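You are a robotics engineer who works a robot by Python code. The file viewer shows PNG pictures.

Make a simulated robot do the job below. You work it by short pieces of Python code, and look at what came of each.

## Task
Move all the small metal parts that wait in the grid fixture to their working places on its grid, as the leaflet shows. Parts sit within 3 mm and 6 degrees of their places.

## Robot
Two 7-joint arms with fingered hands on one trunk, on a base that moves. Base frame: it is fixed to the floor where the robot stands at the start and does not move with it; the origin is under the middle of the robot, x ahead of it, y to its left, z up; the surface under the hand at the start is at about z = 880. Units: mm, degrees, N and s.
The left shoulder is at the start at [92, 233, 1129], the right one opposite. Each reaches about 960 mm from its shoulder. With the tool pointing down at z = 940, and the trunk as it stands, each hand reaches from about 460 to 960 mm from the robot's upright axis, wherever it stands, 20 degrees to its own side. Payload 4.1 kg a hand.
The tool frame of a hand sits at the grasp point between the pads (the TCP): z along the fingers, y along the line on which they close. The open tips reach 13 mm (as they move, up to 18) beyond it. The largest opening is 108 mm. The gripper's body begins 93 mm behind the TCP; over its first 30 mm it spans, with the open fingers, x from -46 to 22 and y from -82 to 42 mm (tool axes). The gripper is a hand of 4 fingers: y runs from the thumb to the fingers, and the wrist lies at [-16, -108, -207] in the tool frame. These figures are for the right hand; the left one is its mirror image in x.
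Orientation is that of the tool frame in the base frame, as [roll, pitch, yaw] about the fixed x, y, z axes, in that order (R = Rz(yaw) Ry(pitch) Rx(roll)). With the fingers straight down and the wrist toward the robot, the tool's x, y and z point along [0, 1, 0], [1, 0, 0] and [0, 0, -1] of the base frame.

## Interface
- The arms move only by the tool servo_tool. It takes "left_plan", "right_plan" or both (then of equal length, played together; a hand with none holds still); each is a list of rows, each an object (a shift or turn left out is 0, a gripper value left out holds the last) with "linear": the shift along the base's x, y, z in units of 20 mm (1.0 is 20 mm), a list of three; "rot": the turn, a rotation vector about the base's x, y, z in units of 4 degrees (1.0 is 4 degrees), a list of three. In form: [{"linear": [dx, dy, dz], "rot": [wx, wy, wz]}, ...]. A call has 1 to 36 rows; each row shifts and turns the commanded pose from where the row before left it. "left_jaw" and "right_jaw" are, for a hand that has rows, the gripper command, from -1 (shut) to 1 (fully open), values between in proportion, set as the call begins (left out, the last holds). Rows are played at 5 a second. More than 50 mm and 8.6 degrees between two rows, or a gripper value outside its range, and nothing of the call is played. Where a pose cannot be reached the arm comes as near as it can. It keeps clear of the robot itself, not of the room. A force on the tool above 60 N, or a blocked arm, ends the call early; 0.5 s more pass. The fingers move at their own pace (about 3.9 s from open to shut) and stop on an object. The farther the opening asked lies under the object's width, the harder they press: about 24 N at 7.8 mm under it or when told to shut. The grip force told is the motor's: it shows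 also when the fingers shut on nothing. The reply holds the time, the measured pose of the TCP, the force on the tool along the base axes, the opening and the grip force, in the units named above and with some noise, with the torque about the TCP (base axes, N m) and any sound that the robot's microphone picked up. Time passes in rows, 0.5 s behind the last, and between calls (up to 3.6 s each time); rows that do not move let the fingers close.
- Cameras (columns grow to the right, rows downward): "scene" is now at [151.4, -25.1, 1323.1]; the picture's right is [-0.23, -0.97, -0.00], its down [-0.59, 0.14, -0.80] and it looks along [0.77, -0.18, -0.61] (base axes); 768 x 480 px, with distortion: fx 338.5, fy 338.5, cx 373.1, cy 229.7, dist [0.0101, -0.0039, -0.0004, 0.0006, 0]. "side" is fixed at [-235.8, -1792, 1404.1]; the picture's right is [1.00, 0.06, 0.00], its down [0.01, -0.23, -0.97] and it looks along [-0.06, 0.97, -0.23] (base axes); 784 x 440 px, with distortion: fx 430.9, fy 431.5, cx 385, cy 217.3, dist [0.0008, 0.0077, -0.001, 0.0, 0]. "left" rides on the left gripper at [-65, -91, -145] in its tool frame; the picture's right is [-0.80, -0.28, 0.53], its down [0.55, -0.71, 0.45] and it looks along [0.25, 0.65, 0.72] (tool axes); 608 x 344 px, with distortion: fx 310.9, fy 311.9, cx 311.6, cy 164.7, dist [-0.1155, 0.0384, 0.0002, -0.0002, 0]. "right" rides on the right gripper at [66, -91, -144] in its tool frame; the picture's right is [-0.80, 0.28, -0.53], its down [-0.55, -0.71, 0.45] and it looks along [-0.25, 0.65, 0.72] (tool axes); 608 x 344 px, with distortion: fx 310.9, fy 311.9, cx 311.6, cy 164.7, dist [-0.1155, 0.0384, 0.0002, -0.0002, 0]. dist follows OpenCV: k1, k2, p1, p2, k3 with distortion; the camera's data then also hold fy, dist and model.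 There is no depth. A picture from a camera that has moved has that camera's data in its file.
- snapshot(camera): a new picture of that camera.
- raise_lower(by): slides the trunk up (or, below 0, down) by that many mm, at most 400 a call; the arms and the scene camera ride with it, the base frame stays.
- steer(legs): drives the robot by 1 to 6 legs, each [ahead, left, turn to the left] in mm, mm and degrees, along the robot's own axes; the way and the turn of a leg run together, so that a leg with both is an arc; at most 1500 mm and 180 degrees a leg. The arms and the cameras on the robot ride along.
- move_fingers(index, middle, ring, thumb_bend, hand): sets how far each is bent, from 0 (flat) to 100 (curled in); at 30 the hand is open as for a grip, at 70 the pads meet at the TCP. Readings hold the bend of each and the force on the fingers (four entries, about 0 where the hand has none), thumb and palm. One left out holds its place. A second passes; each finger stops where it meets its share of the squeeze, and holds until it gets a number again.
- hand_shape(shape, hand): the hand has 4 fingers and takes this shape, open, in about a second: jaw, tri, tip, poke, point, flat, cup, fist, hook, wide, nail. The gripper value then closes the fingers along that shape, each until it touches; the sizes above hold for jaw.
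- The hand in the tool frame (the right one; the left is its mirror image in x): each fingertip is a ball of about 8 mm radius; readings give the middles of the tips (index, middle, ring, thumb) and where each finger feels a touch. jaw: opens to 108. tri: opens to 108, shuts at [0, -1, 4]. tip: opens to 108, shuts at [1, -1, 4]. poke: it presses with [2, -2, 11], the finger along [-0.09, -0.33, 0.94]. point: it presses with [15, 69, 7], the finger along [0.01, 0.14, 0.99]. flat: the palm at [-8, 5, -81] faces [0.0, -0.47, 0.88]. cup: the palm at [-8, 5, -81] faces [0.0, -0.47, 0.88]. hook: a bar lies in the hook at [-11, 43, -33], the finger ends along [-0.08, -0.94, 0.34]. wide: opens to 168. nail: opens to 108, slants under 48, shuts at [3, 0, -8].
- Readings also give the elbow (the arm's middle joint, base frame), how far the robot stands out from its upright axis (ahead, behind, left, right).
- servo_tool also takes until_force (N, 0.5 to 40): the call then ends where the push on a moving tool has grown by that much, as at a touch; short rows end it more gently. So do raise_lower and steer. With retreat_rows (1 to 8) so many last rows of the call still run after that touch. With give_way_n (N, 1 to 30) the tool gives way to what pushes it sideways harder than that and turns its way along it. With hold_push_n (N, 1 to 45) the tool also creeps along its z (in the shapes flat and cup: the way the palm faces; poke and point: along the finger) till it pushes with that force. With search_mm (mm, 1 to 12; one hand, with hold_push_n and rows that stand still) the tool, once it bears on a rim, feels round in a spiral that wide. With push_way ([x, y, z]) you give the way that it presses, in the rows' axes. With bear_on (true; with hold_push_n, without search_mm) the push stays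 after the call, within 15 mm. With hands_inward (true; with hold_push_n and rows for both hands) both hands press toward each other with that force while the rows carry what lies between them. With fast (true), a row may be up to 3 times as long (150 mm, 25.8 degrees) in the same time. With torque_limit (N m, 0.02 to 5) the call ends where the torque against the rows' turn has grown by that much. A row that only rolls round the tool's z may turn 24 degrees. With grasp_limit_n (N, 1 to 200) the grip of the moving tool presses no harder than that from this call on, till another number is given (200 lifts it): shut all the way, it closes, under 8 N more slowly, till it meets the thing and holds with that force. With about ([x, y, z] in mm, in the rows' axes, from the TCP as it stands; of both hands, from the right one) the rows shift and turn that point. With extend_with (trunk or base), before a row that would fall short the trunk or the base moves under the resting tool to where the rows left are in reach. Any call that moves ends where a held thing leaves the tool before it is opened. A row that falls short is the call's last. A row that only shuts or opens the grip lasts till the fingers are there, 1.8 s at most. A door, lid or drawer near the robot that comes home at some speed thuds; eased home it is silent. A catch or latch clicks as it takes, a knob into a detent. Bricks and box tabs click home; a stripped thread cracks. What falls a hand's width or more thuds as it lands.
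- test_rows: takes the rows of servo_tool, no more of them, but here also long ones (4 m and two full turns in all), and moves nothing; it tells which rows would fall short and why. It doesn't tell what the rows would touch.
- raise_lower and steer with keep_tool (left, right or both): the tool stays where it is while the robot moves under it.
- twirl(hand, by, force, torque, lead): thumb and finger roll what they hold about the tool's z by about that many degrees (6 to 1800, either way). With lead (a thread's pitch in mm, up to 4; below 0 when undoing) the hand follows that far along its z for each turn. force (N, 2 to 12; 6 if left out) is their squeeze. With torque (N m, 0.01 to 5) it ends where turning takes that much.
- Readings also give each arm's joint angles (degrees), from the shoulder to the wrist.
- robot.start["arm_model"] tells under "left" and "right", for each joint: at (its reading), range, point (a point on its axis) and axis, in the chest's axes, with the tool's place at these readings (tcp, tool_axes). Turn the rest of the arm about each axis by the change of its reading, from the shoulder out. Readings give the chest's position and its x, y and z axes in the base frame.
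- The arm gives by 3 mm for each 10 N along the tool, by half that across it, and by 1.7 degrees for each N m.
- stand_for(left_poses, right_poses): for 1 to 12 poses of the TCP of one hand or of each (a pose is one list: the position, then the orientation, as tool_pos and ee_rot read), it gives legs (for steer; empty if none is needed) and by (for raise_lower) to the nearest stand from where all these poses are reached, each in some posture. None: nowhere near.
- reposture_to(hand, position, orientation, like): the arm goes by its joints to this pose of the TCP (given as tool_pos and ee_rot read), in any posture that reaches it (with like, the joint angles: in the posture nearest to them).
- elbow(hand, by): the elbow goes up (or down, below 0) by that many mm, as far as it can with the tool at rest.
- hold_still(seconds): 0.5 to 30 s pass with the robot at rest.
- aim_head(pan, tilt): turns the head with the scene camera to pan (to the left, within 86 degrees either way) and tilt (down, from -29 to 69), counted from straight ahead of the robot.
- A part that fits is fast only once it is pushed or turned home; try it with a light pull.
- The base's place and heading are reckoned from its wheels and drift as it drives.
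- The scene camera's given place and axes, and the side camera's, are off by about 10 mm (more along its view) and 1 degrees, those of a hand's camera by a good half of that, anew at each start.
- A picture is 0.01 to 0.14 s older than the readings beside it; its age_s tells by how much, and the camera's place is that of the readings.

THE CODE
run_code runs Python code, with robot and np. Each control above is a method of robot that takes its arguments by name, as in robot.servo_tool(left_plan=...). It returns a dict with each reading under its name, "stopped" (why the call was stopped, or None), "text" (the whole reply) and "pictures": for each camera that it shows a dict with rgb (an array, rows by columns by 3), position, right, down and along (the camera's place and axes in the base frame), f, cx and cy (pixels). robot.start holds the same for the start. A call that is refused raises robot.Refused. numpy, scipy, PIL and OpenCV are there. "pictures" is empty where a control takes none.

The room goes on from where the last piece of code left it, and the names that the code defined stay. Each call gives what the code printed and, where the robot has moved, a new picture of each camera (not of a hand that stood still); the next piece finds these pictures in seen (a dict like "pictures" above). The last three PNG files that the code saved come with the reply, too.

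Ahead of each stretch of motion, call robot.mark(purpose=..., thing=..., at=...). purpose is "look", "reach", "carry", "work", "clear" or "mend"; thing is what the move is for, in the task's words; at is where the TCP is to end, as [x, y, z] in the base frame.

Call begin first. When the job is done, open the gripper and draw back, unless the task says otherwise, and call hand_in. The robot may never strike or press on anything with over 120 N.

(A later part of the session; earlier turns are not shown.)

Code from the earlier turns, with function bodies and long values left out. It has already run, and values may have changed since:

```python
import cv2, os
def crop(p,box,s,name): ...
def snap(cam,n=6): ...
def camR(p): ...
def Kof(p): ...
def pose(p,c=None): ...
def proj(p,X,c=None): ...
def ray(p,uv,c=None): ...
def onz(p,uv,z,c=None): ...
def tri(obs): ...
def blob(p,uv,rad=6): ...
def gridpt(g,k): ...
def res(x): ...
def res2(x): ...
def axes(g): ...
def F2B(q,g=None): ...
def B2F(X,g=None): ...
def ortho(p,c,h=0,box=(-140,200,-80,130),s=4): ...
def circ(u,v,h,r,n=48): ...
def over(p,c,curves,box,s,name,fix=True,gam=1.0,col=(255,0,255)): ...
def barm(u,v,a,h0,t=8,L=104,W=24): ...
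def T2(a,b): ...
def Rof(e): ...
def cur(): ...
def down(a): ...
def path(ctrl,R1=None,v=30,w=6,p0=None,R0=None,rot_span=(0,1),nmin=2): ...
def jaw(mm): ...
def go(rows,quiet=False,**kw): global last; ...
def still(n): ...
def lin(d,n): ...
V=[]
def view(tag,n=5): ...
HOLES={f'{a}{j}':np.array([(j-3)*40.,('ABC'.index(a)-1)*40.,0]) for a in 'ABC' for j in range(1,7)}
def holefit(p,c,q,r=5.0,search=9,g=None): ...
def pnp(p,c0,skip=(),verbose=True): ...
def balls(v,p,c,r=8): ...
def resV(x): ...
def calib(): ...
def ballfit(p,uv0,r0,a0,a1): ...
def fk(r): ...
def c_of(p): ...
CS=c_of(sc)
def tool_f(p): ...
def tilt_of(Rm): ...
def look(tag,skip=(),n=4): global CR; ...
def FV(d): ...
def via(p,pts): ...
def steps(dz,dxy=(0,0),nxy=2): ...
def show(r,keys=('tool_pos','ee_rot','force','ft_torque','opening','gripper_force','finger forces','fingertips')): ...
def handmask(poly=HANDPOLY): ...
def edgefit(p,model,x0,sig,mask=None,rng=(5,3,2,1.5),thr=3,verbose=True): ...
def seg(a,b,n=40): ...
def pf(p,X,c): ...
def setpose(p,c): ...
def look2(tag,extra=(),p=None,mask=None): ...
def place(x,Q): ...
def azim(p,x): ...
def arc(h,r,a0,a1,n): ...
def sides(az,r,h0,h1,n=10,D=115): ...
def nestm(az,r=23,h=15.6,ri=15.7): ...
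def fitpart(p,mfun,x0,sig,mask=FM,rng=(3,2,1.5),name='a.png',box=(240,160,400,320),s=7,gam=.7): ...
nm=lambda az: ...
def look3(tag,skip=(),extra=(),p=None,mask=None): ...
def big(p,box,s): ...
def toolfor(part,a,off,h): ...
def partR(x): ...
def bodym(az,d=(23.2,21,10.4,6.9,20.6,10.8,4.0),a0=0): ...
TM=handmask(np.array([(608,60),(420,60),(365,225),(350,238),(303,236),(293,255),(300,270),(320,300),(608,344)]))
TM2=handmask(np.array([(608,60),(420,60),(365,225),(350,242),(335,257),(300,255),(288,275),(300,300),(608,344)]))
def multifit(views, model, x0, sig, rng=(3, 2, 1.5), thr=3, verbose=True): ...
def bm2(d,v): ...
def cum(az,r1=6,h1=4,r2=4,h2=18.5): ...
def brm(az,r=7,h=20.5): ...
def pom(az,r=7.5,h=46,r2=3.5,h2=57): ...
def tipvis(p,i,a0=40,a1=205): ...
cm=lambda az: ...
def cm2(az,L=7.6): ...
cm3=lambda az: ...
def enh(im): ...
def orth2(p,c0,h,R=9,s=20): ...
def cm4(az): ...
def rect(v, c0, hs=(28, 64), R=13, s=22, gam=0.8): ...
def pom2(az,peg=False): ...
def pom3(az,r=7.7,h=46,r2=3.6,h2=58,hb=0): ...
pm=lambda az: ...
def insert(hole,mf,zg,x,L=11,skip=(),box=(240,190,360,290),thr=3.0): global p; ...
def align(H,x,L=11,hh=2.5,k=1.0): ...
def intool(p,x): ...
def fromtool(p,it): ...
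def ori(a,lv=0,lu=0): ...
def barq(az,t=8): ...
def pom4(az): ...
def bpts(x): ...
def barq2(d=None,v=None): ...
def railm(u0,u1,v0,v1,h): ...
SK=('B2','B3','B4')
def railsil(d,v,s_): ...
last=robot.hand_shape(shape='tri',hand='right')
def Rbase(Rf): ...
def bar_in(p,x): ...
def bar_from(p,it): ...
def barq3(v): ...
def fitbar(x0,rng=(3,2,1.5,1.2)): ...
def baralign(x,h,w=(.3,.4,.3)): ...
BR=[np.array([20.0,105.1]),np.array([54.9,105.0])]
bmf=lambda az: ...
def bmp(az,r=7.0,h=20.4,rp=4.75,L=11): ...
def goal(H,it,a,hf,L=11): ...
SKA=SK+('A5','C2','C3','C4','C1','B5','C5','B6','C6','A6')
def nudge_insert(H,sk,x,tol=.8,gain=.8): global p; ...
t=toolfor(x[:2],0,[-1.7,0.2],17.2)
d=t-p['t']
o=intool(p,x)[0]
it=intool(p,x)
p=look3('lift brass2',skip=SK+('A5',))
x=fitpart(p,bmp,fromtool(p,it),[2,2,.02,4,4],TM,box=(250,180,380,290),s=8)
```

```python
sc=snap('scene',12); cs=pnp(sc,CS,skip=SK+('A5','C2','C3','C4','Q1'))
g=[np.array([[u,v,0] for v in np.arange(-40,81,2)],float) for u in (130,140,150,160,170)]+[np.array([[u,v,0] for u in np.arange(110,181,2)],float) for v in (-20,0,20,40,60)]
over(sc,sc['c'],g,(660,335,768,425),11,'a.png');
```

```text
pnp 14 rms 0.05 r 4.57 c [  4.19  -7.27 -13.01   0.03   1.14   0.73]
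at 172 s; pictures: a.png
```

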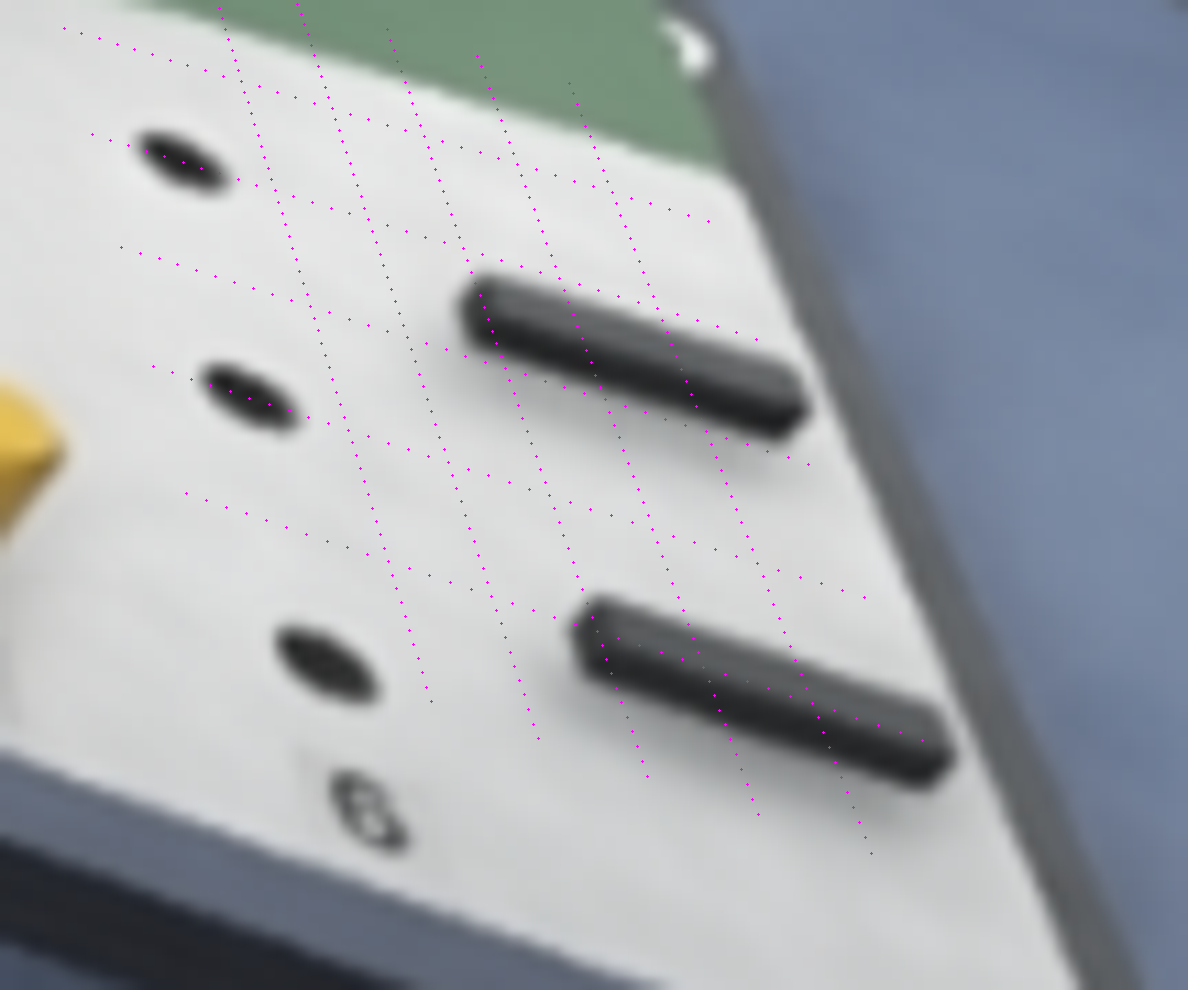

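```python
it=intool(p,x); H=HOLES['C6']; HOLES['Q2']=np.array([55.,105.,0])
t,R1=goal(H,it,0,5.0); print(t,R1.as_euler('xyz',degrees=True))
ctrl=via(p,[[60,98,42],[t[0]-4,t[1]+4,42],t])
go(path(ctrl,R1,v=20))
SKC=SK+('A5','C6','B6','A6','B1','C1','C2','A1','A2','A3','A4')
p=look('over C6',SKC); print(list(p['holes']))
x=fitpart(p,bmp,fromtool(p,it),[2,2,.3,4,4],TM,box=(250,180,380,290),s=8)
print('foot',place(x,[0,0,-11]))
over(p,p['c'],[circ(*q,5.0,30) for q in HOLES.values()],(0,0,608,344),2,'b.png');
```

```text
[116.78  38.66  32.12] [177.7    1.53  83.72]
t 174.3 stopped None | fix [115.46  36.96  34.6 ]
   tool_pos=[608.4, -270.9, 946.0] ee_rot=[178.0, 1.6, 83.6] force=[-0.2, -1.1, 0.1] ft_torque=[0.03, -0.01, -0.01] opening=5.9 gripper_force=5.3 finger forces=[2.4, 2.2, 0.0, 0.0, 3.8, 0.0] fingertips=[[10.2, 7.5, 3.2], [-10.2, 10.6, 4.4], [-27.8, -5.3, -69.5], [-0.5, -11.6, 3.1]]
   + right_touch [[5.2, 4.3, 3.4], [-5.5, 5.8, 3.7], None, [-0.6, -6.0, 3.1]]
pnp 6 rms 0.05 r 5.02 c [-4.88 -1.7   4.8  -0.29  0.27  0.05]
  tool by vision [116.17  38.37  34.07] lean u,v / yaw [ 1.81  1.97 -0.14]  vision-reading [ 0.71  1.42 -0.53]
['B5', 'C5', 'P1', 'P2', 'Q1', 'Q2']
  edgefit [119.62  39.52  18.06  -1.05   1.17] n 47 mad 0.15 sd [0.16 0.22 0.3  0.26 0.39]
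  in tool [-2.94  0.6  16.14]
foot [119.82  39.3    7.06]
at 174 s; pictures: scene, right, side, a.png, b.png
```

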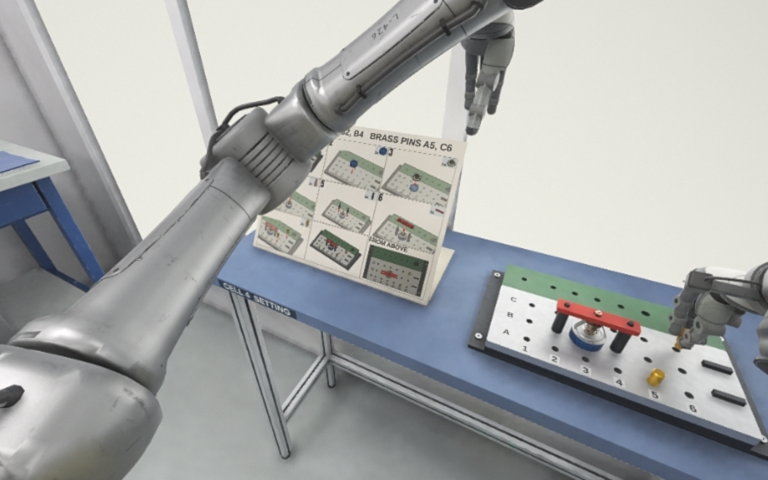

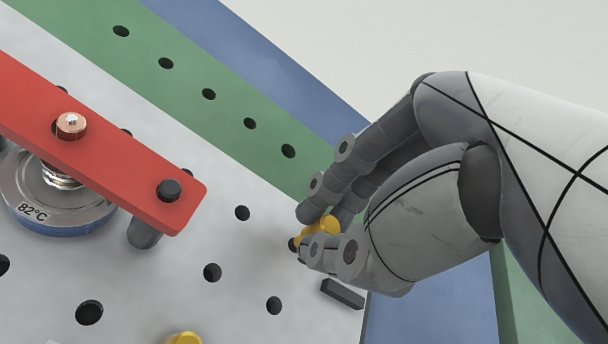

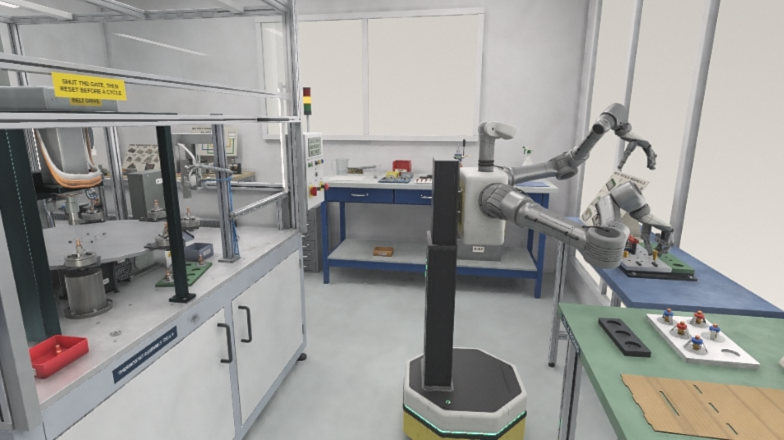

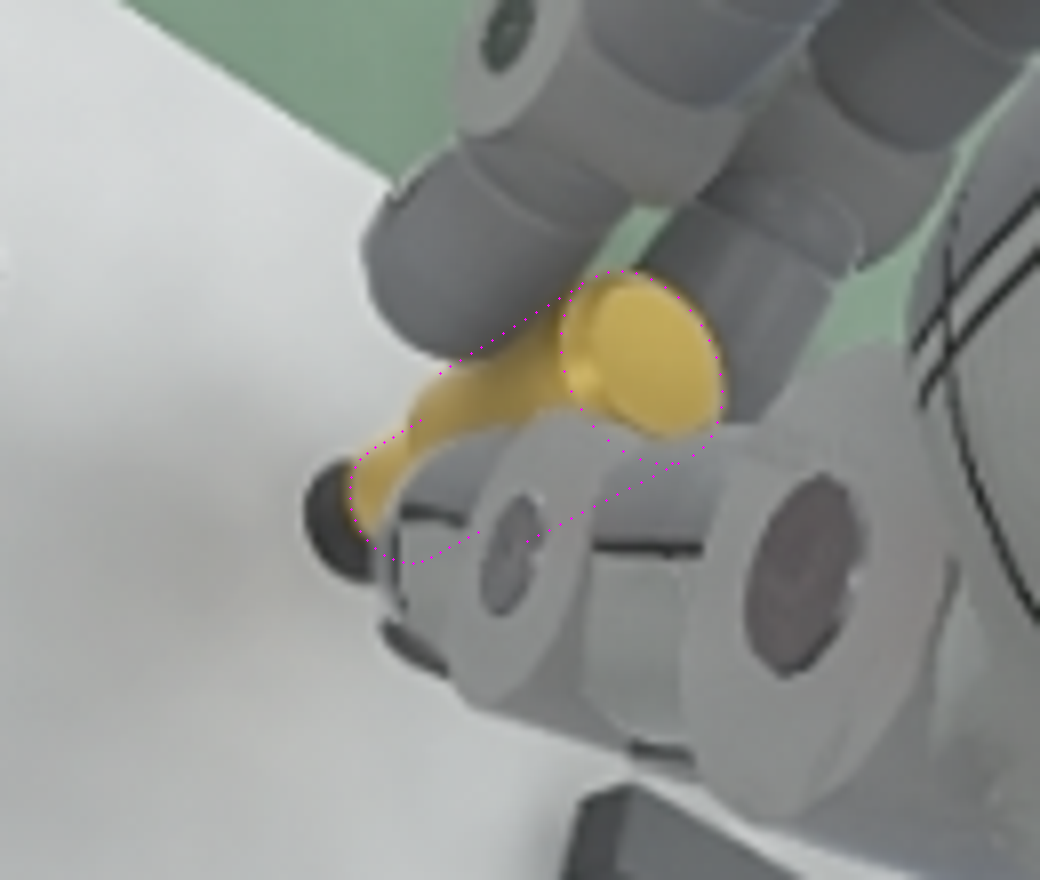

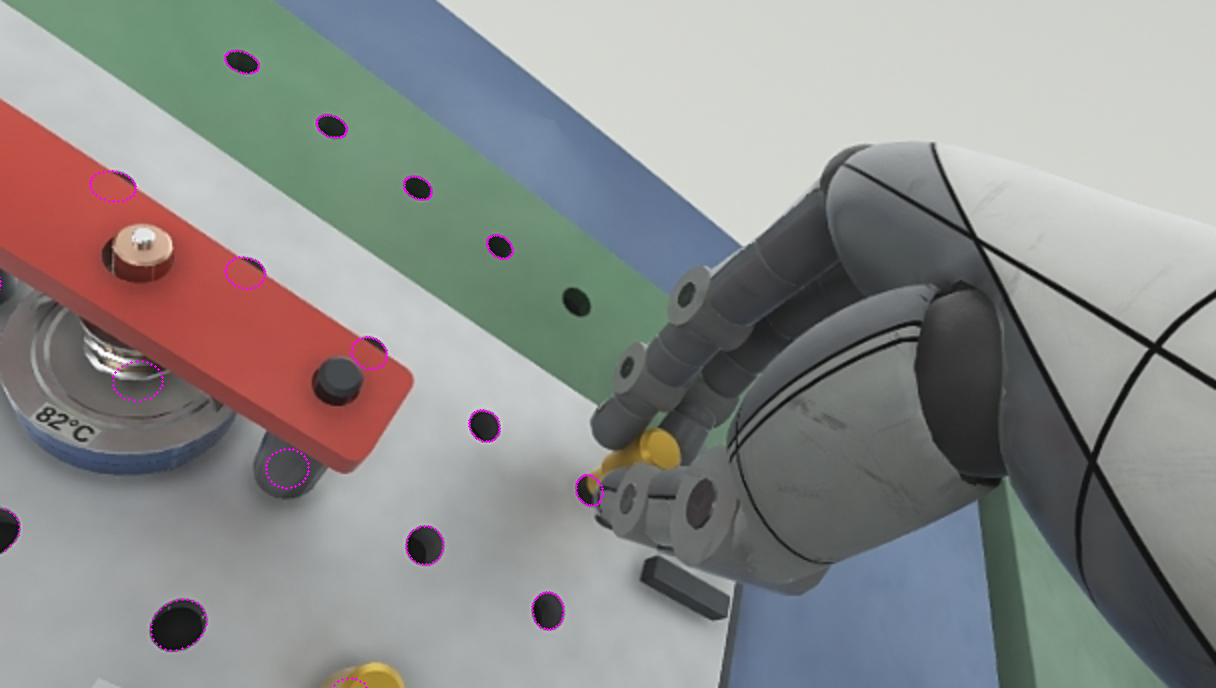

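```python
SKC=SK+('A5','C6','A6','B1','C1','C2','C3','C4','A1','A2','A3')
it=intool(p,x)
go(steps([-1.5,-2,-1.3],(0.25,0.55)))
p=look('near C6',SKC); print(list(p['holes']))
x=fitpart(p,bmp,fromtool(p,it),[2,2,.3,4,4],TM,box=(250,180,380,290),s=8,name='b.png')
print('foot',place(x,[0,0,-11]))
x=nudge_insert(H,SKC,x,tol=1.0,gain=1.0)
```

```text
t 175.4 stopped None | fix [117.77  37.92  28.4 ]
   tool_pos=[609.1, -273.3, 939.8] ee_rot=[178.0, 1.6, 83.6] force=[-0.1, -0.1, -0.1] ft_torque=[-0.01, 0.03, -0.02] opening=6.2 gripper_force=5.2 finger forces=[2.4, 2.0, 0.0, 0.0, 3.6, 0.0] fingertips=[[9.5, 7.5, 3.8], [-10.2, 10.6, 4.4], [-27.8, -5.3, -69.5], [-0.5, -11.6, 3.1]]
   + right_touch [[5.2, 4.9, 3.4], [-6.0, 5.8, 3.7], None, [-1.2, -5.6, 3.2]]
pnp 8 rms 0.05 r 5.04 c [-5.21  0.43  7.1  -0.39  0.37  0.01]
  tool by vision [117.34  38.84  28.69] lean u,v / yaw [ 1.85  1.98 -0.14]  vision-reading [-0.43  0.92  0.29]
['A4', 'B5', 'B6', 'C5', 'P1', 'P2', 'Q1', 'Q2']
  edgefit [117.18  36.32  17.42   1.61   0.8 ] n 43 mad 0.14 sd [0.43 0.6  0.91 0.31 0.53]
  in tool [ 0.51 -2.9  11.17]
foot [116.88  36.17   6.42]
t 176.3 stopped None | fix [120.78  42.48  26.9 ]
   tool_pos=[613.3, -276.8, 938.3] ee_rot=[178.0, 1.6, 83.6] force=[-0.9, 0.4, 3.9] ft_torque=[0.0, 0.02, 0.01] opening=6.7 gripper_force=5.2 finger forces=[2.6, 2.4, 0.1, 0.1, 5.2, 0.1] fingertips=[[9.5, 7.5, 3.8], [-10.2, 10.6, 4.4], [-27.8, -5.3, -69.5], [-0.5, -11.6, 3.1]]
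   + right_touch [[5.0, 3.2, 4.7], [-7.7, 7.2, 3.3], None, [-1.2, -4.8, 3.9]]
pnp 8 rms 0.08 r 5.04 c [-5.95 -0.27  5.7  -0.38  0.4  -0.03]
  tool by vision [120.11  42.25  26.56] lean u,v / yaw [ 1.83  1.93 -0.13]  vision-reading [-0.67 -0.23 -0.34]
  edgefit [120.56  39.59  15.33   5.52   6.22] n 49 mad 0.30 sd [0.16 0.21 0.29 0.32 0.43]
  in tool [-0.11 -3.04 11.14]
foot [119.51  38.4    4.45]
not inserted
at 176 s; pictures: scene, right, side, b.png
```

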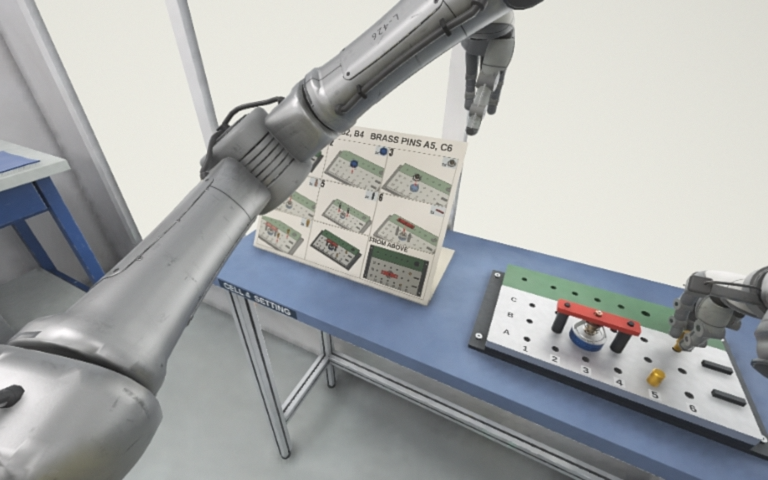

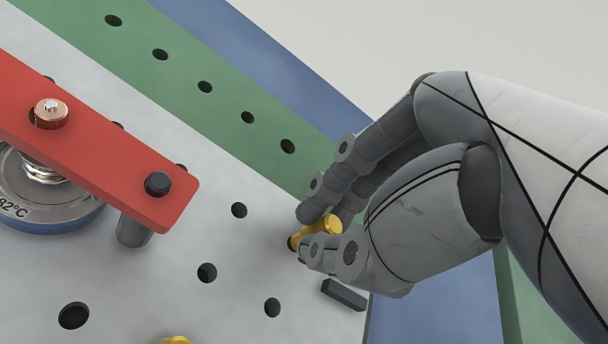

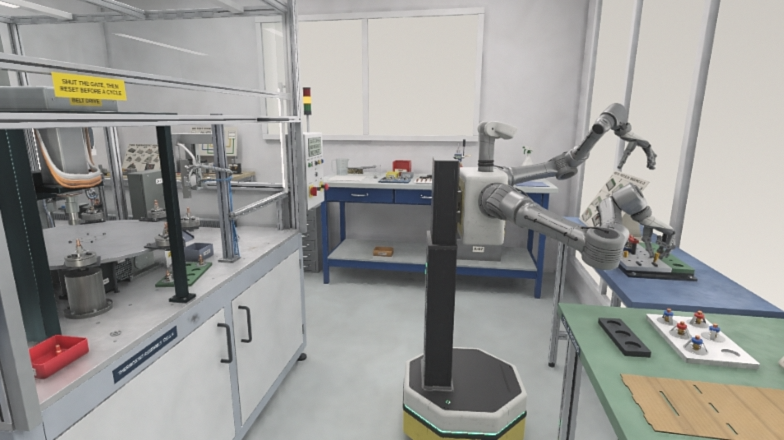

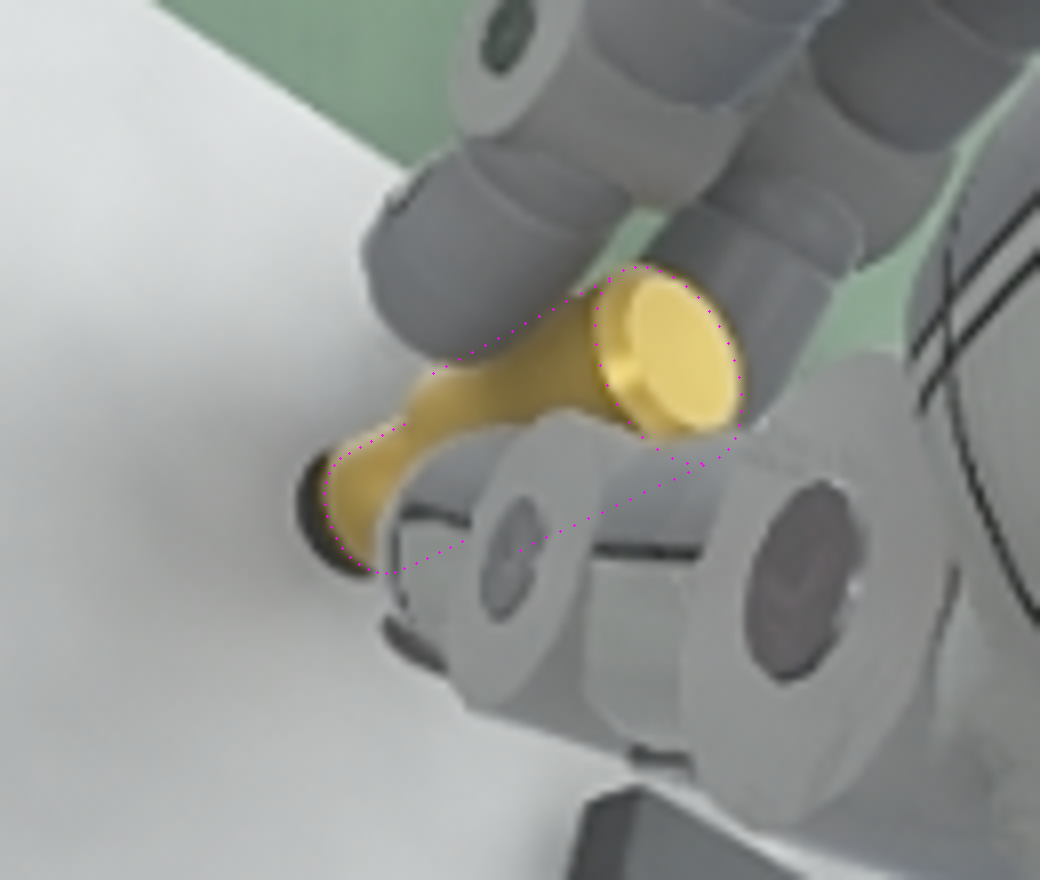

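```python
def fitfix(p,mf,x0,mask=TM,name=None,rng=(3,2,1.5,1.2)):
    # height is held fixed; only u, v and the two leans are fitted
    az=azim(p,x0); Q=mf(az); full=lambda y:np.r_[y[:2],x0[2],y[2:]]
    y=edgefit(p,lambda y:[pf(p,place(full(y),q),p['c']) for q in Q],np.r_[x0[:2],x0[3:5]],np.array([3,3,15,15.]),mask,rng=rng)
    x=full(y)
    if name: over(p,p['c'],[place(x,q) for q in Q],(250,180,380,290),8,name,gam=.7)
    print('  in tool',intool(p,x)[0],'foot',place(x,[0,0,-11]))
    return x
TM3=TM.copy()
cv2.fillPoly(TM3,[np.array([[296,252],[296,243],[299,237],[305,233],[314,231],[322,230],[330,233],[342,232],[360,232],[360,280],[296,280]],np.int32)],0)
pn=V[-2]; print(pn['tag'])
xn=fitfix(pn,bmp,np.r_[120.7,40,12.55,0,0],TM3)
for hh in (10.5,11.2):
    x=fitfix(p,bmp,np.r_[123.3,42.8,hh,8,6],TM3,name='a.png')
sc=snap('scene',12); cs=pnp(sc,CS,skip=SK+('A5','C2','C3','C4','C6'))
over(sc,sc['c'],[place(x,q) for q in bmp(azim(sc,x))]+[circ(120,40,0,5,20)],(655,315,715,370),16,'b.png');
```

```text
near C6
  edgefit [119.97  39.37   6.89   3.8 ] n 42 mad 0.14 sd [0.07 0.08 0.27 0.41]
  in tool [-2.11 -0.02 16.23] foot [118.65  38.64   1.65]
  edgefit [122.79  42.67   6.59   8.42] n 47 mad 0.28 sd [0.09 0.09 0.31 0.37]
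  in tool [-2.16 -0.12 16.14] foot [121.53  41.06  -0.31]
  edgefit [122.49  42.26   6.34   8.19] n 49 mad 0.30 sd [0.09 0.08 0.32 0.37]
  in tool [-1.89 -0.5  15.42] foot [121.28  40.7    0.38]
pnp 15 rms 0.05 r 4.59 c [  4.13  -7.27 -13.08   0.04   1.14   0.72]
at 176 s; pictures: a.png, b.png
```

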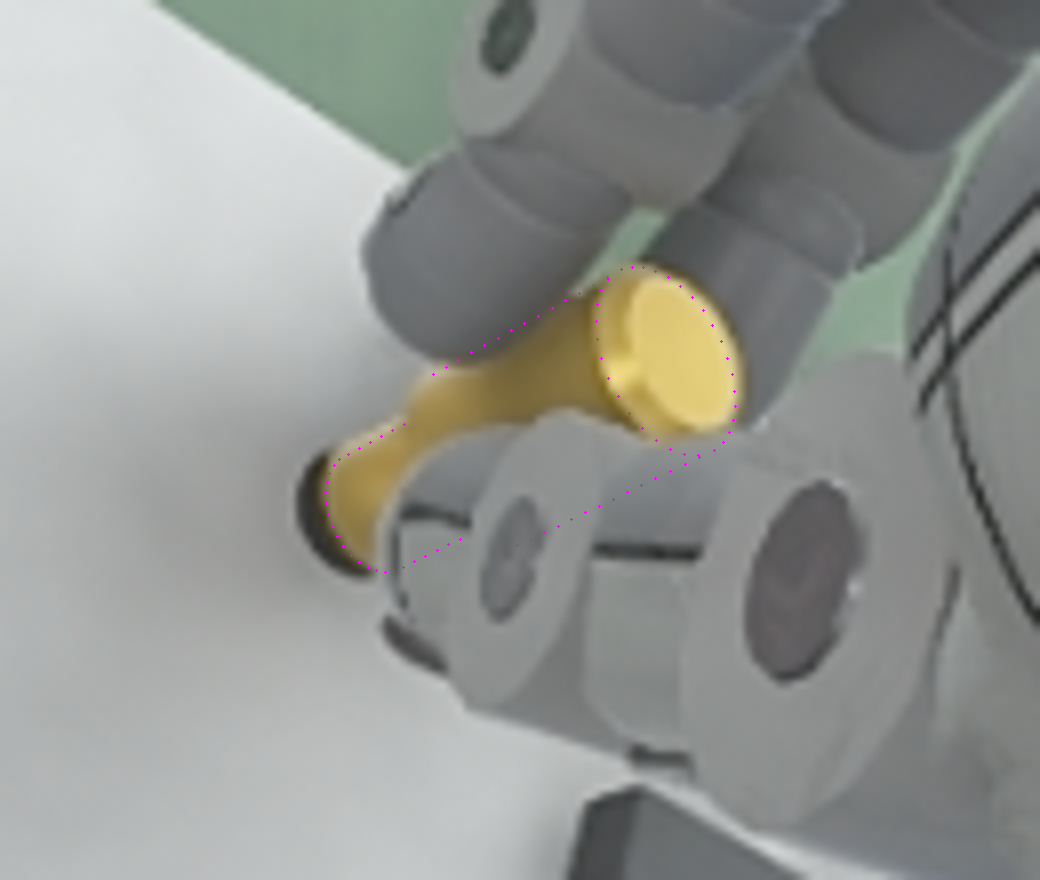

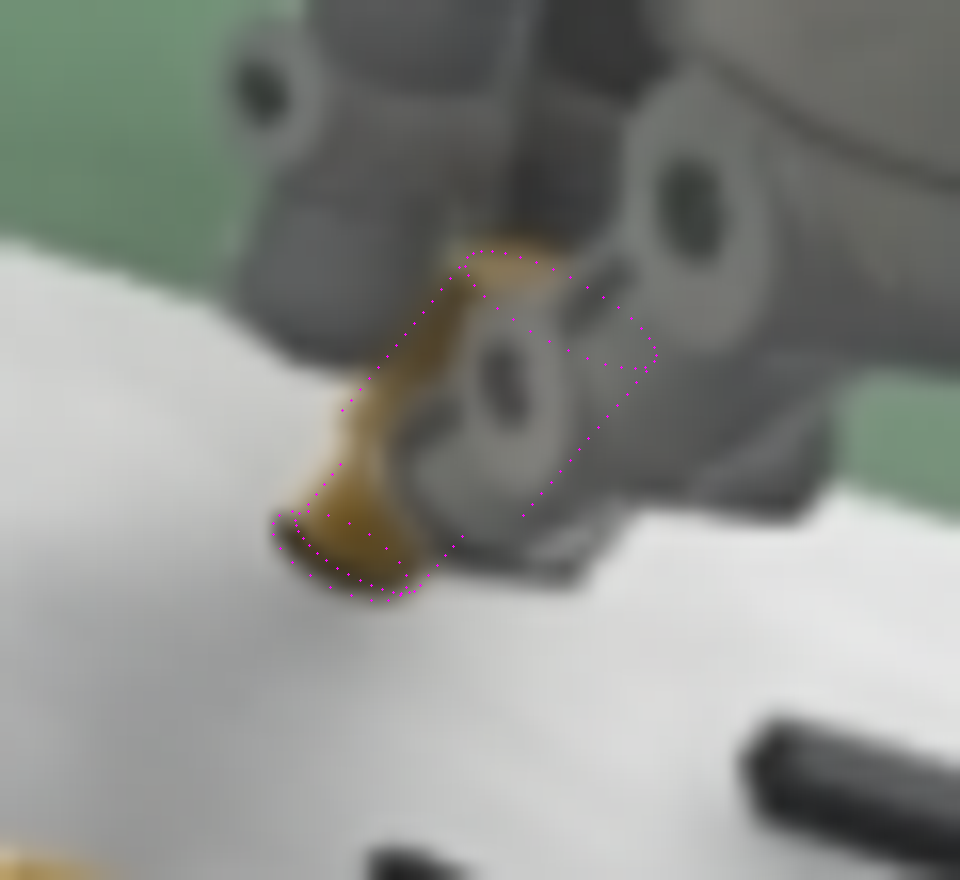

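```python
robot.mark(purpose='mend',thing='second brass pin',at=F2B([116.3,38.4,26]).tolist())
go(steps([0,0,0,0],(-3.8,-3.9),nxy=4))
p=look('mend C6',SKC)
x=fitfix(p,bmf,np.r_[120,40,p['t'][2]-15.7,1,1],TM3,name='a.png')
crop(p,(250,180,380,290),8,'b.png')
```

```text
t 177.6 stopped None | fix [116.52  39.19  24.2 ]
   tool_pos=[610.5, -272.2, 935.6] ee_rot=[178.0, 1.6, 83.6] force=[1.2, 0.4, -0.8] ft_torque=[-0.03, -0.04, 0.0] opening=5.3 gripper_force=3.3 finger forces=[2.1, 2.7, 0.0, 0.0, 2.7, 0.1] fingertips=[[9.8, 8.2, 5.5], [-10.2, 10.6, 4.4], [-27.8, -5.3, -69.5], [-0.5, -11.6, 3.1]]
   + right_touch [[3.9, 3.6, 5.2], [-6.9, 7.0, 3.6], None, [-0.8, -5.5, 4.2]]
pnp 8 rms 0.07 r 5.04 c [-5.08 -0.75  7.51 -0.33  0.38  0.08]
  tool by vision [116.51  39.16  23.81] lean u,v / yaw [ 1.85  1.98 -0.15]  vision-reading [-0.   -0.03 -0.39]
  edgefit [120.62  40.92   0.21   0.6 ] n 38 mad 0.15 sd [0.15 0.31 0.5  1.02]
  in tool [-3.6   1.23 15.88] foot [120.58  40.81  -2.89]
at 178 s; pictures: scene, right, side, a.png, b.png
```

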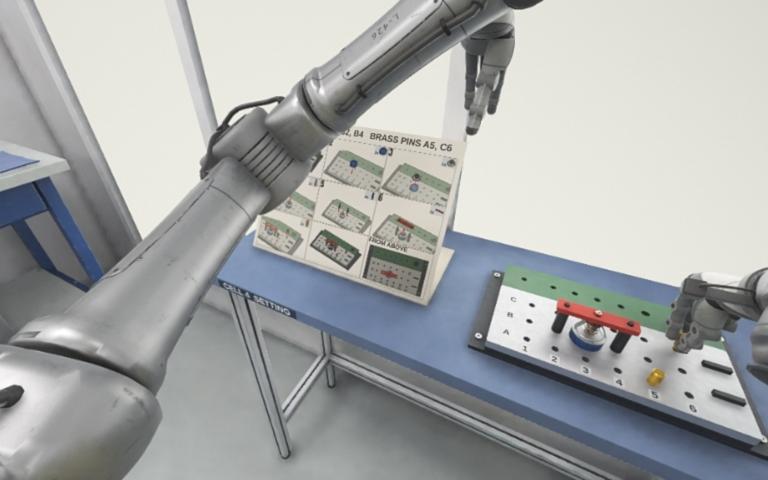

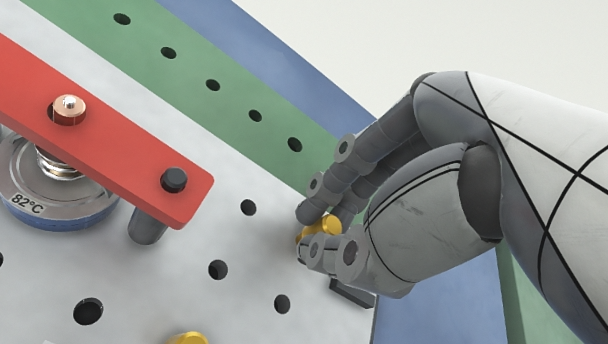

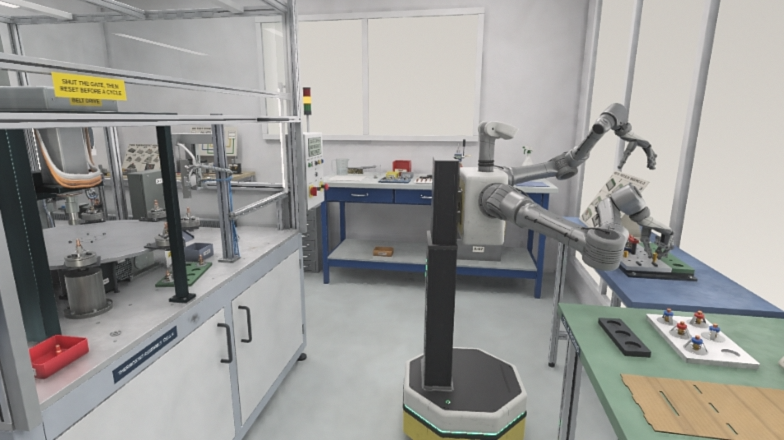

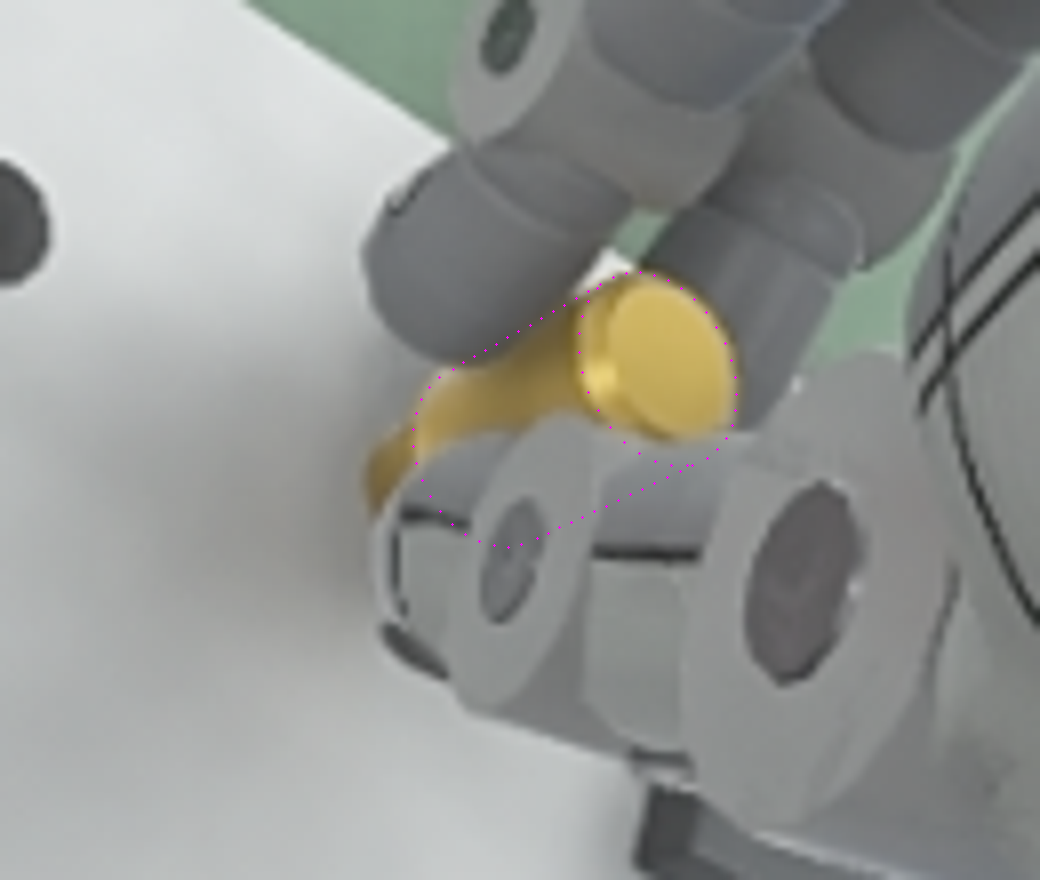

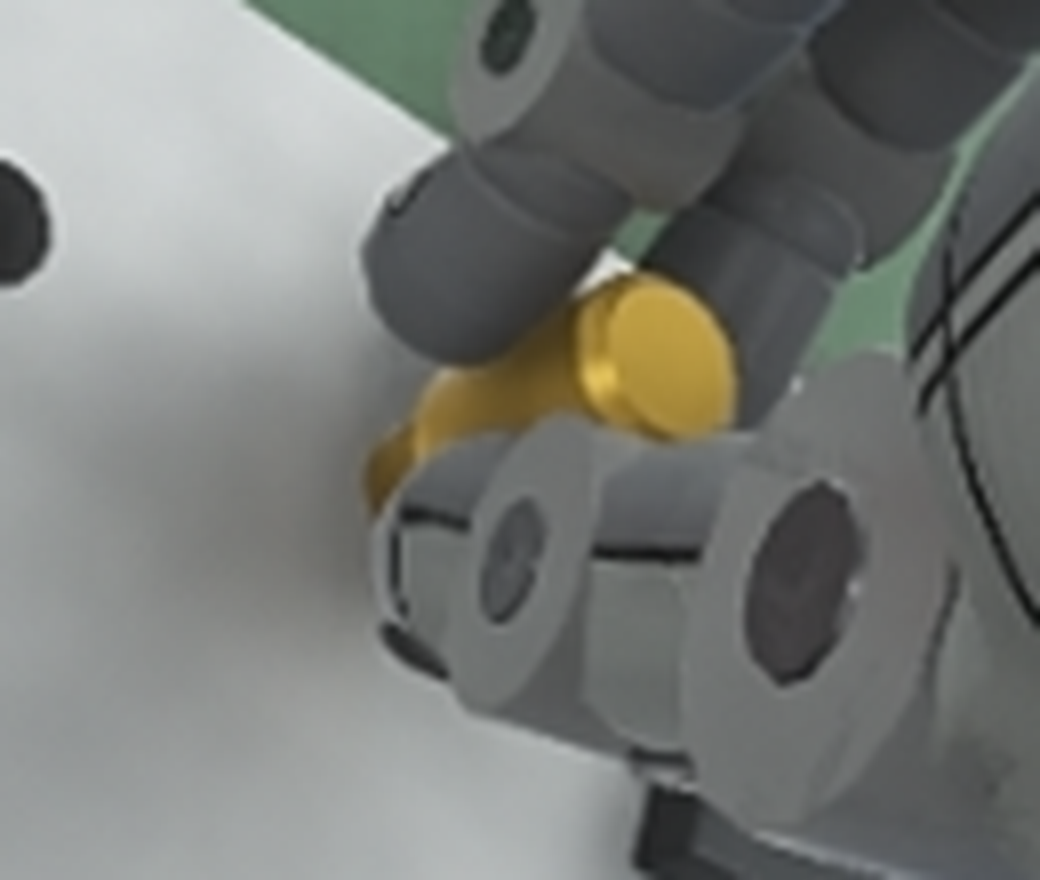

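```python
robot.mark(purpose='carry',thing='second brass pin',at=F2B([116.3,38.8,15.8]).tolist())
go(steps([-1,-1.3]+[-1.4]*7,(-0.25,-0.4)),until_force=3)
p=look('in C6',SKC)
x=fitfix(p,bmf,np.r_[120,40,max(0,p['t'][2]-15.7),0,0],TM3,name='a.png')
```

```text
t 179.9 stopped stopped in row 9 (right hand): the force on the tool changed by as much as was asked; the commanded pose now lies on the row's line, as far along as the tool got | fix [116.    38.43  15.  ]
   tool_pos=[609.8, -271.6, 926.4] ee_rot=[178.0, 1.6, 83.6] force=[0.2, 0.1, 1.1] ft_torque=[0.01, -0.01, -0.04] opening=6.9 gripper_force=4.4 finger forces=[1.6, 3.0, 0.1, 0.0, 3.3, 0.0] fingertips=[[10.3, 7.6, 5.3], [-10.2, 10.6, 4.4], [-27.6, -5.4, -69.1], [-0.5, -11.6, 3.1]]
   + right_touch [[4.1, 3.9, 5.1], [-6.6, 6.6, 2.3], None, [-1.7, -5.7, 3.6]]
pnp 7 rms 0.06 r 5.04 c [-5.28 -0.1   5.97 -0.27  0.3  -0.02]
  tool by vision [116.37  38.33  14.96] lean u,v / yaw [ 1.87  1.97 -0.14]  vision-reading [ 0.37 -0.09 -0.04]
  edgefit [120.69  38.93  -1.64   2.92] n 38 mad 0.21 sd [0.17 0.28 0.54 0.96]
  in tool [-3.84  0.1  15.11] foot [121.01  38.37 -10.98]
at 180 s; pictures: scene, right, side, a.png
```

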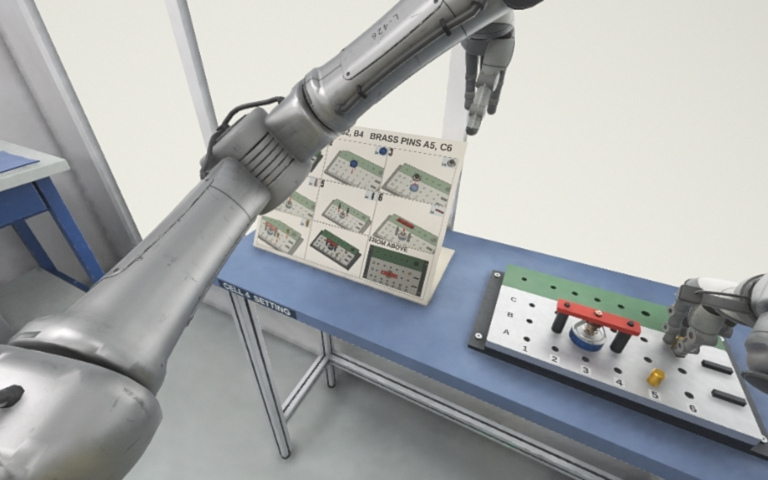

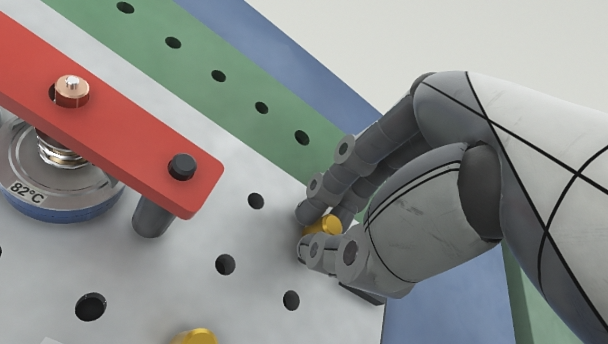

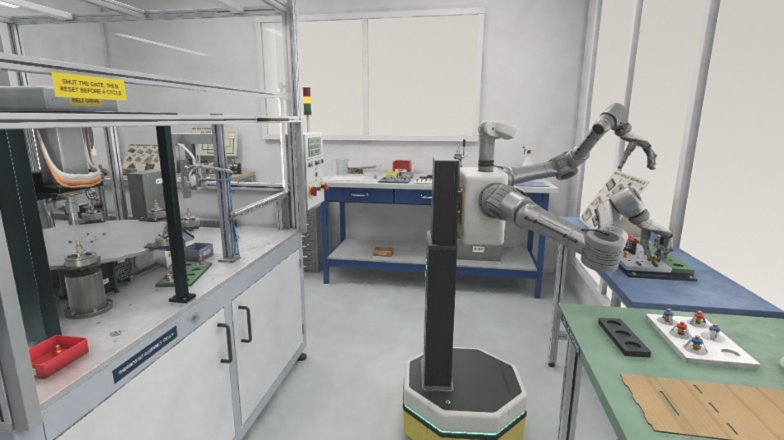

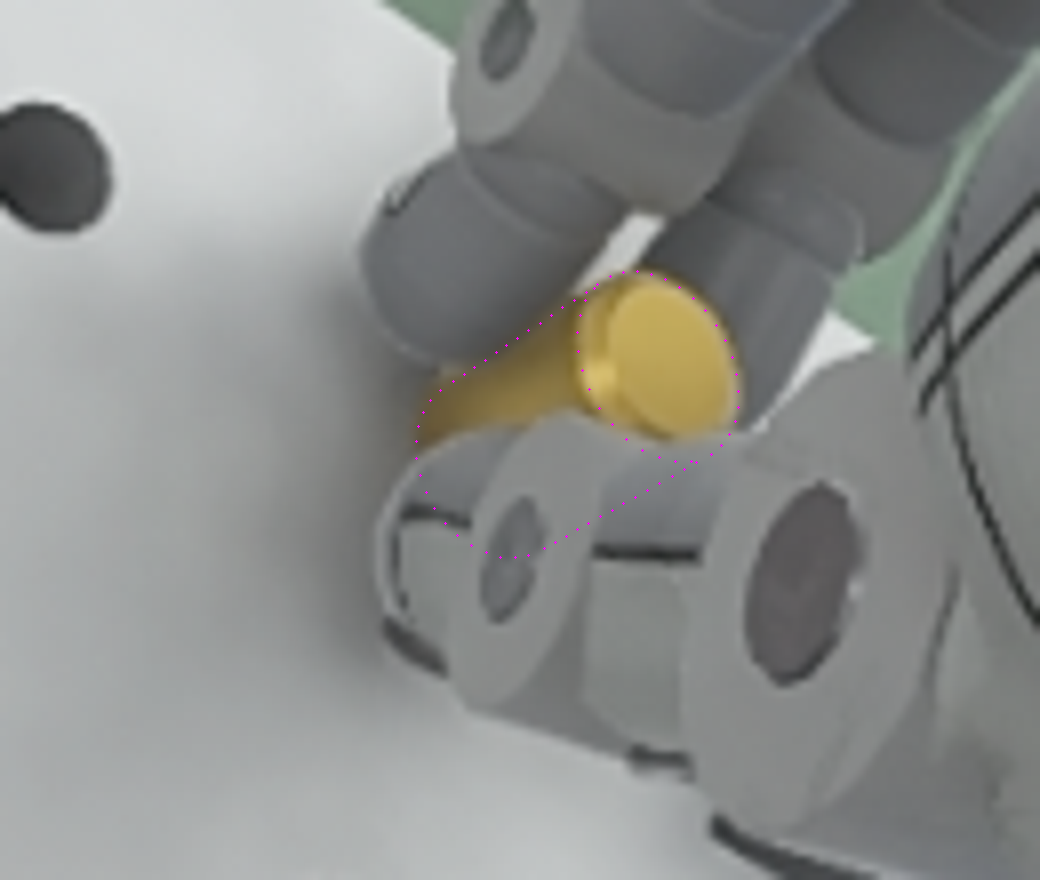

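```python
robot.mark(purpose='clear',thing='second brass pin',at=F2B([135,-70,130]).tolist())
go(still(1),right_jaw=jaw(32))
p=look('free C6',SKC)
x=fitfix(p,bmf,np.r_[120,40,0,0,0],TM2,name='a.png')
K=np.array([[-51,0,54],[0,0,60],[51,0,54],[0,-28,0],[-40,0,0],[80,-40,0],[120,40,0],[120,40,20]],float)
for T in ([135,-70,130],[120,-90,110],[140,-60,90]):
    d=np.array(T)-p['t']; print(T,pf(p,K-d,p['c']).round().tolist())
```

```text
t 181.5 stopped None | fix [116.01  38.33  15.  ]
   tool_pos=[609.7, -271.6, 926.4] ee_rot=[178.0, 1.6, 83.6] force=[-1.1, 0.3, -0.8] ft_torque=[0.02, 0.03, 0.02] opening=31.1 gripper_force=0.0 finger forces=[0.0, 0.1, 0.0, 0.0, 0.0, 0.0] fingertips=[[10.6, 24.7, 5.1], [-9.9, 23.8, 3.8], [-26.5, -8.1, -60.2], [-2.5, -24.8, 3.1]]
   + right_mean force [0.18, 0.08, 0.21]
pnp 6 rms 0.07 r 5.03 c [-5.21  0.05  6.17 -0.24  0.28  0.01]
  tool by vision [116.45  38.3   14.75] lean u,v / yaw [ 1.82  1.98 -0.14]  vision-reading [ 0.44 -0.03 -0.25]
  edgefit [120.13  40.21  -0.4   -1.09] n 71 mad 0.21 sd [0.11 0.12 0.37 0.41]
  in tool [-3.21  1.4  14.92] foot [120.21  40.41 -11.  ]
[135, -70, 130] [[93.0, 54.0], [152.0, 89.0], [206.0, 132.0], [119.0, 152.0], [99.0, 105.0], [192.0, 213.0], [263.0, 173.0], [272.0, 165.0]]
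[120, -90, 110] [[131.0, 36.0], [190.0, 71.0], [241.0, 115.0], [153.0, 135.0], [132.0, 89.0], [225.0, 196.0], [289.0, 159.0], [299.0, 150.0]]
[140, -60, 90] [[79.0, 13.0], [150.0, 55.0], [212.0, 107.0], [110.0, 131.0], [89.0, 78.0], [195.0, 202.0], [274.0, 159.0], [284.0, 149.0]]
at 182 s; pictures: scene, right, side, a.png
```

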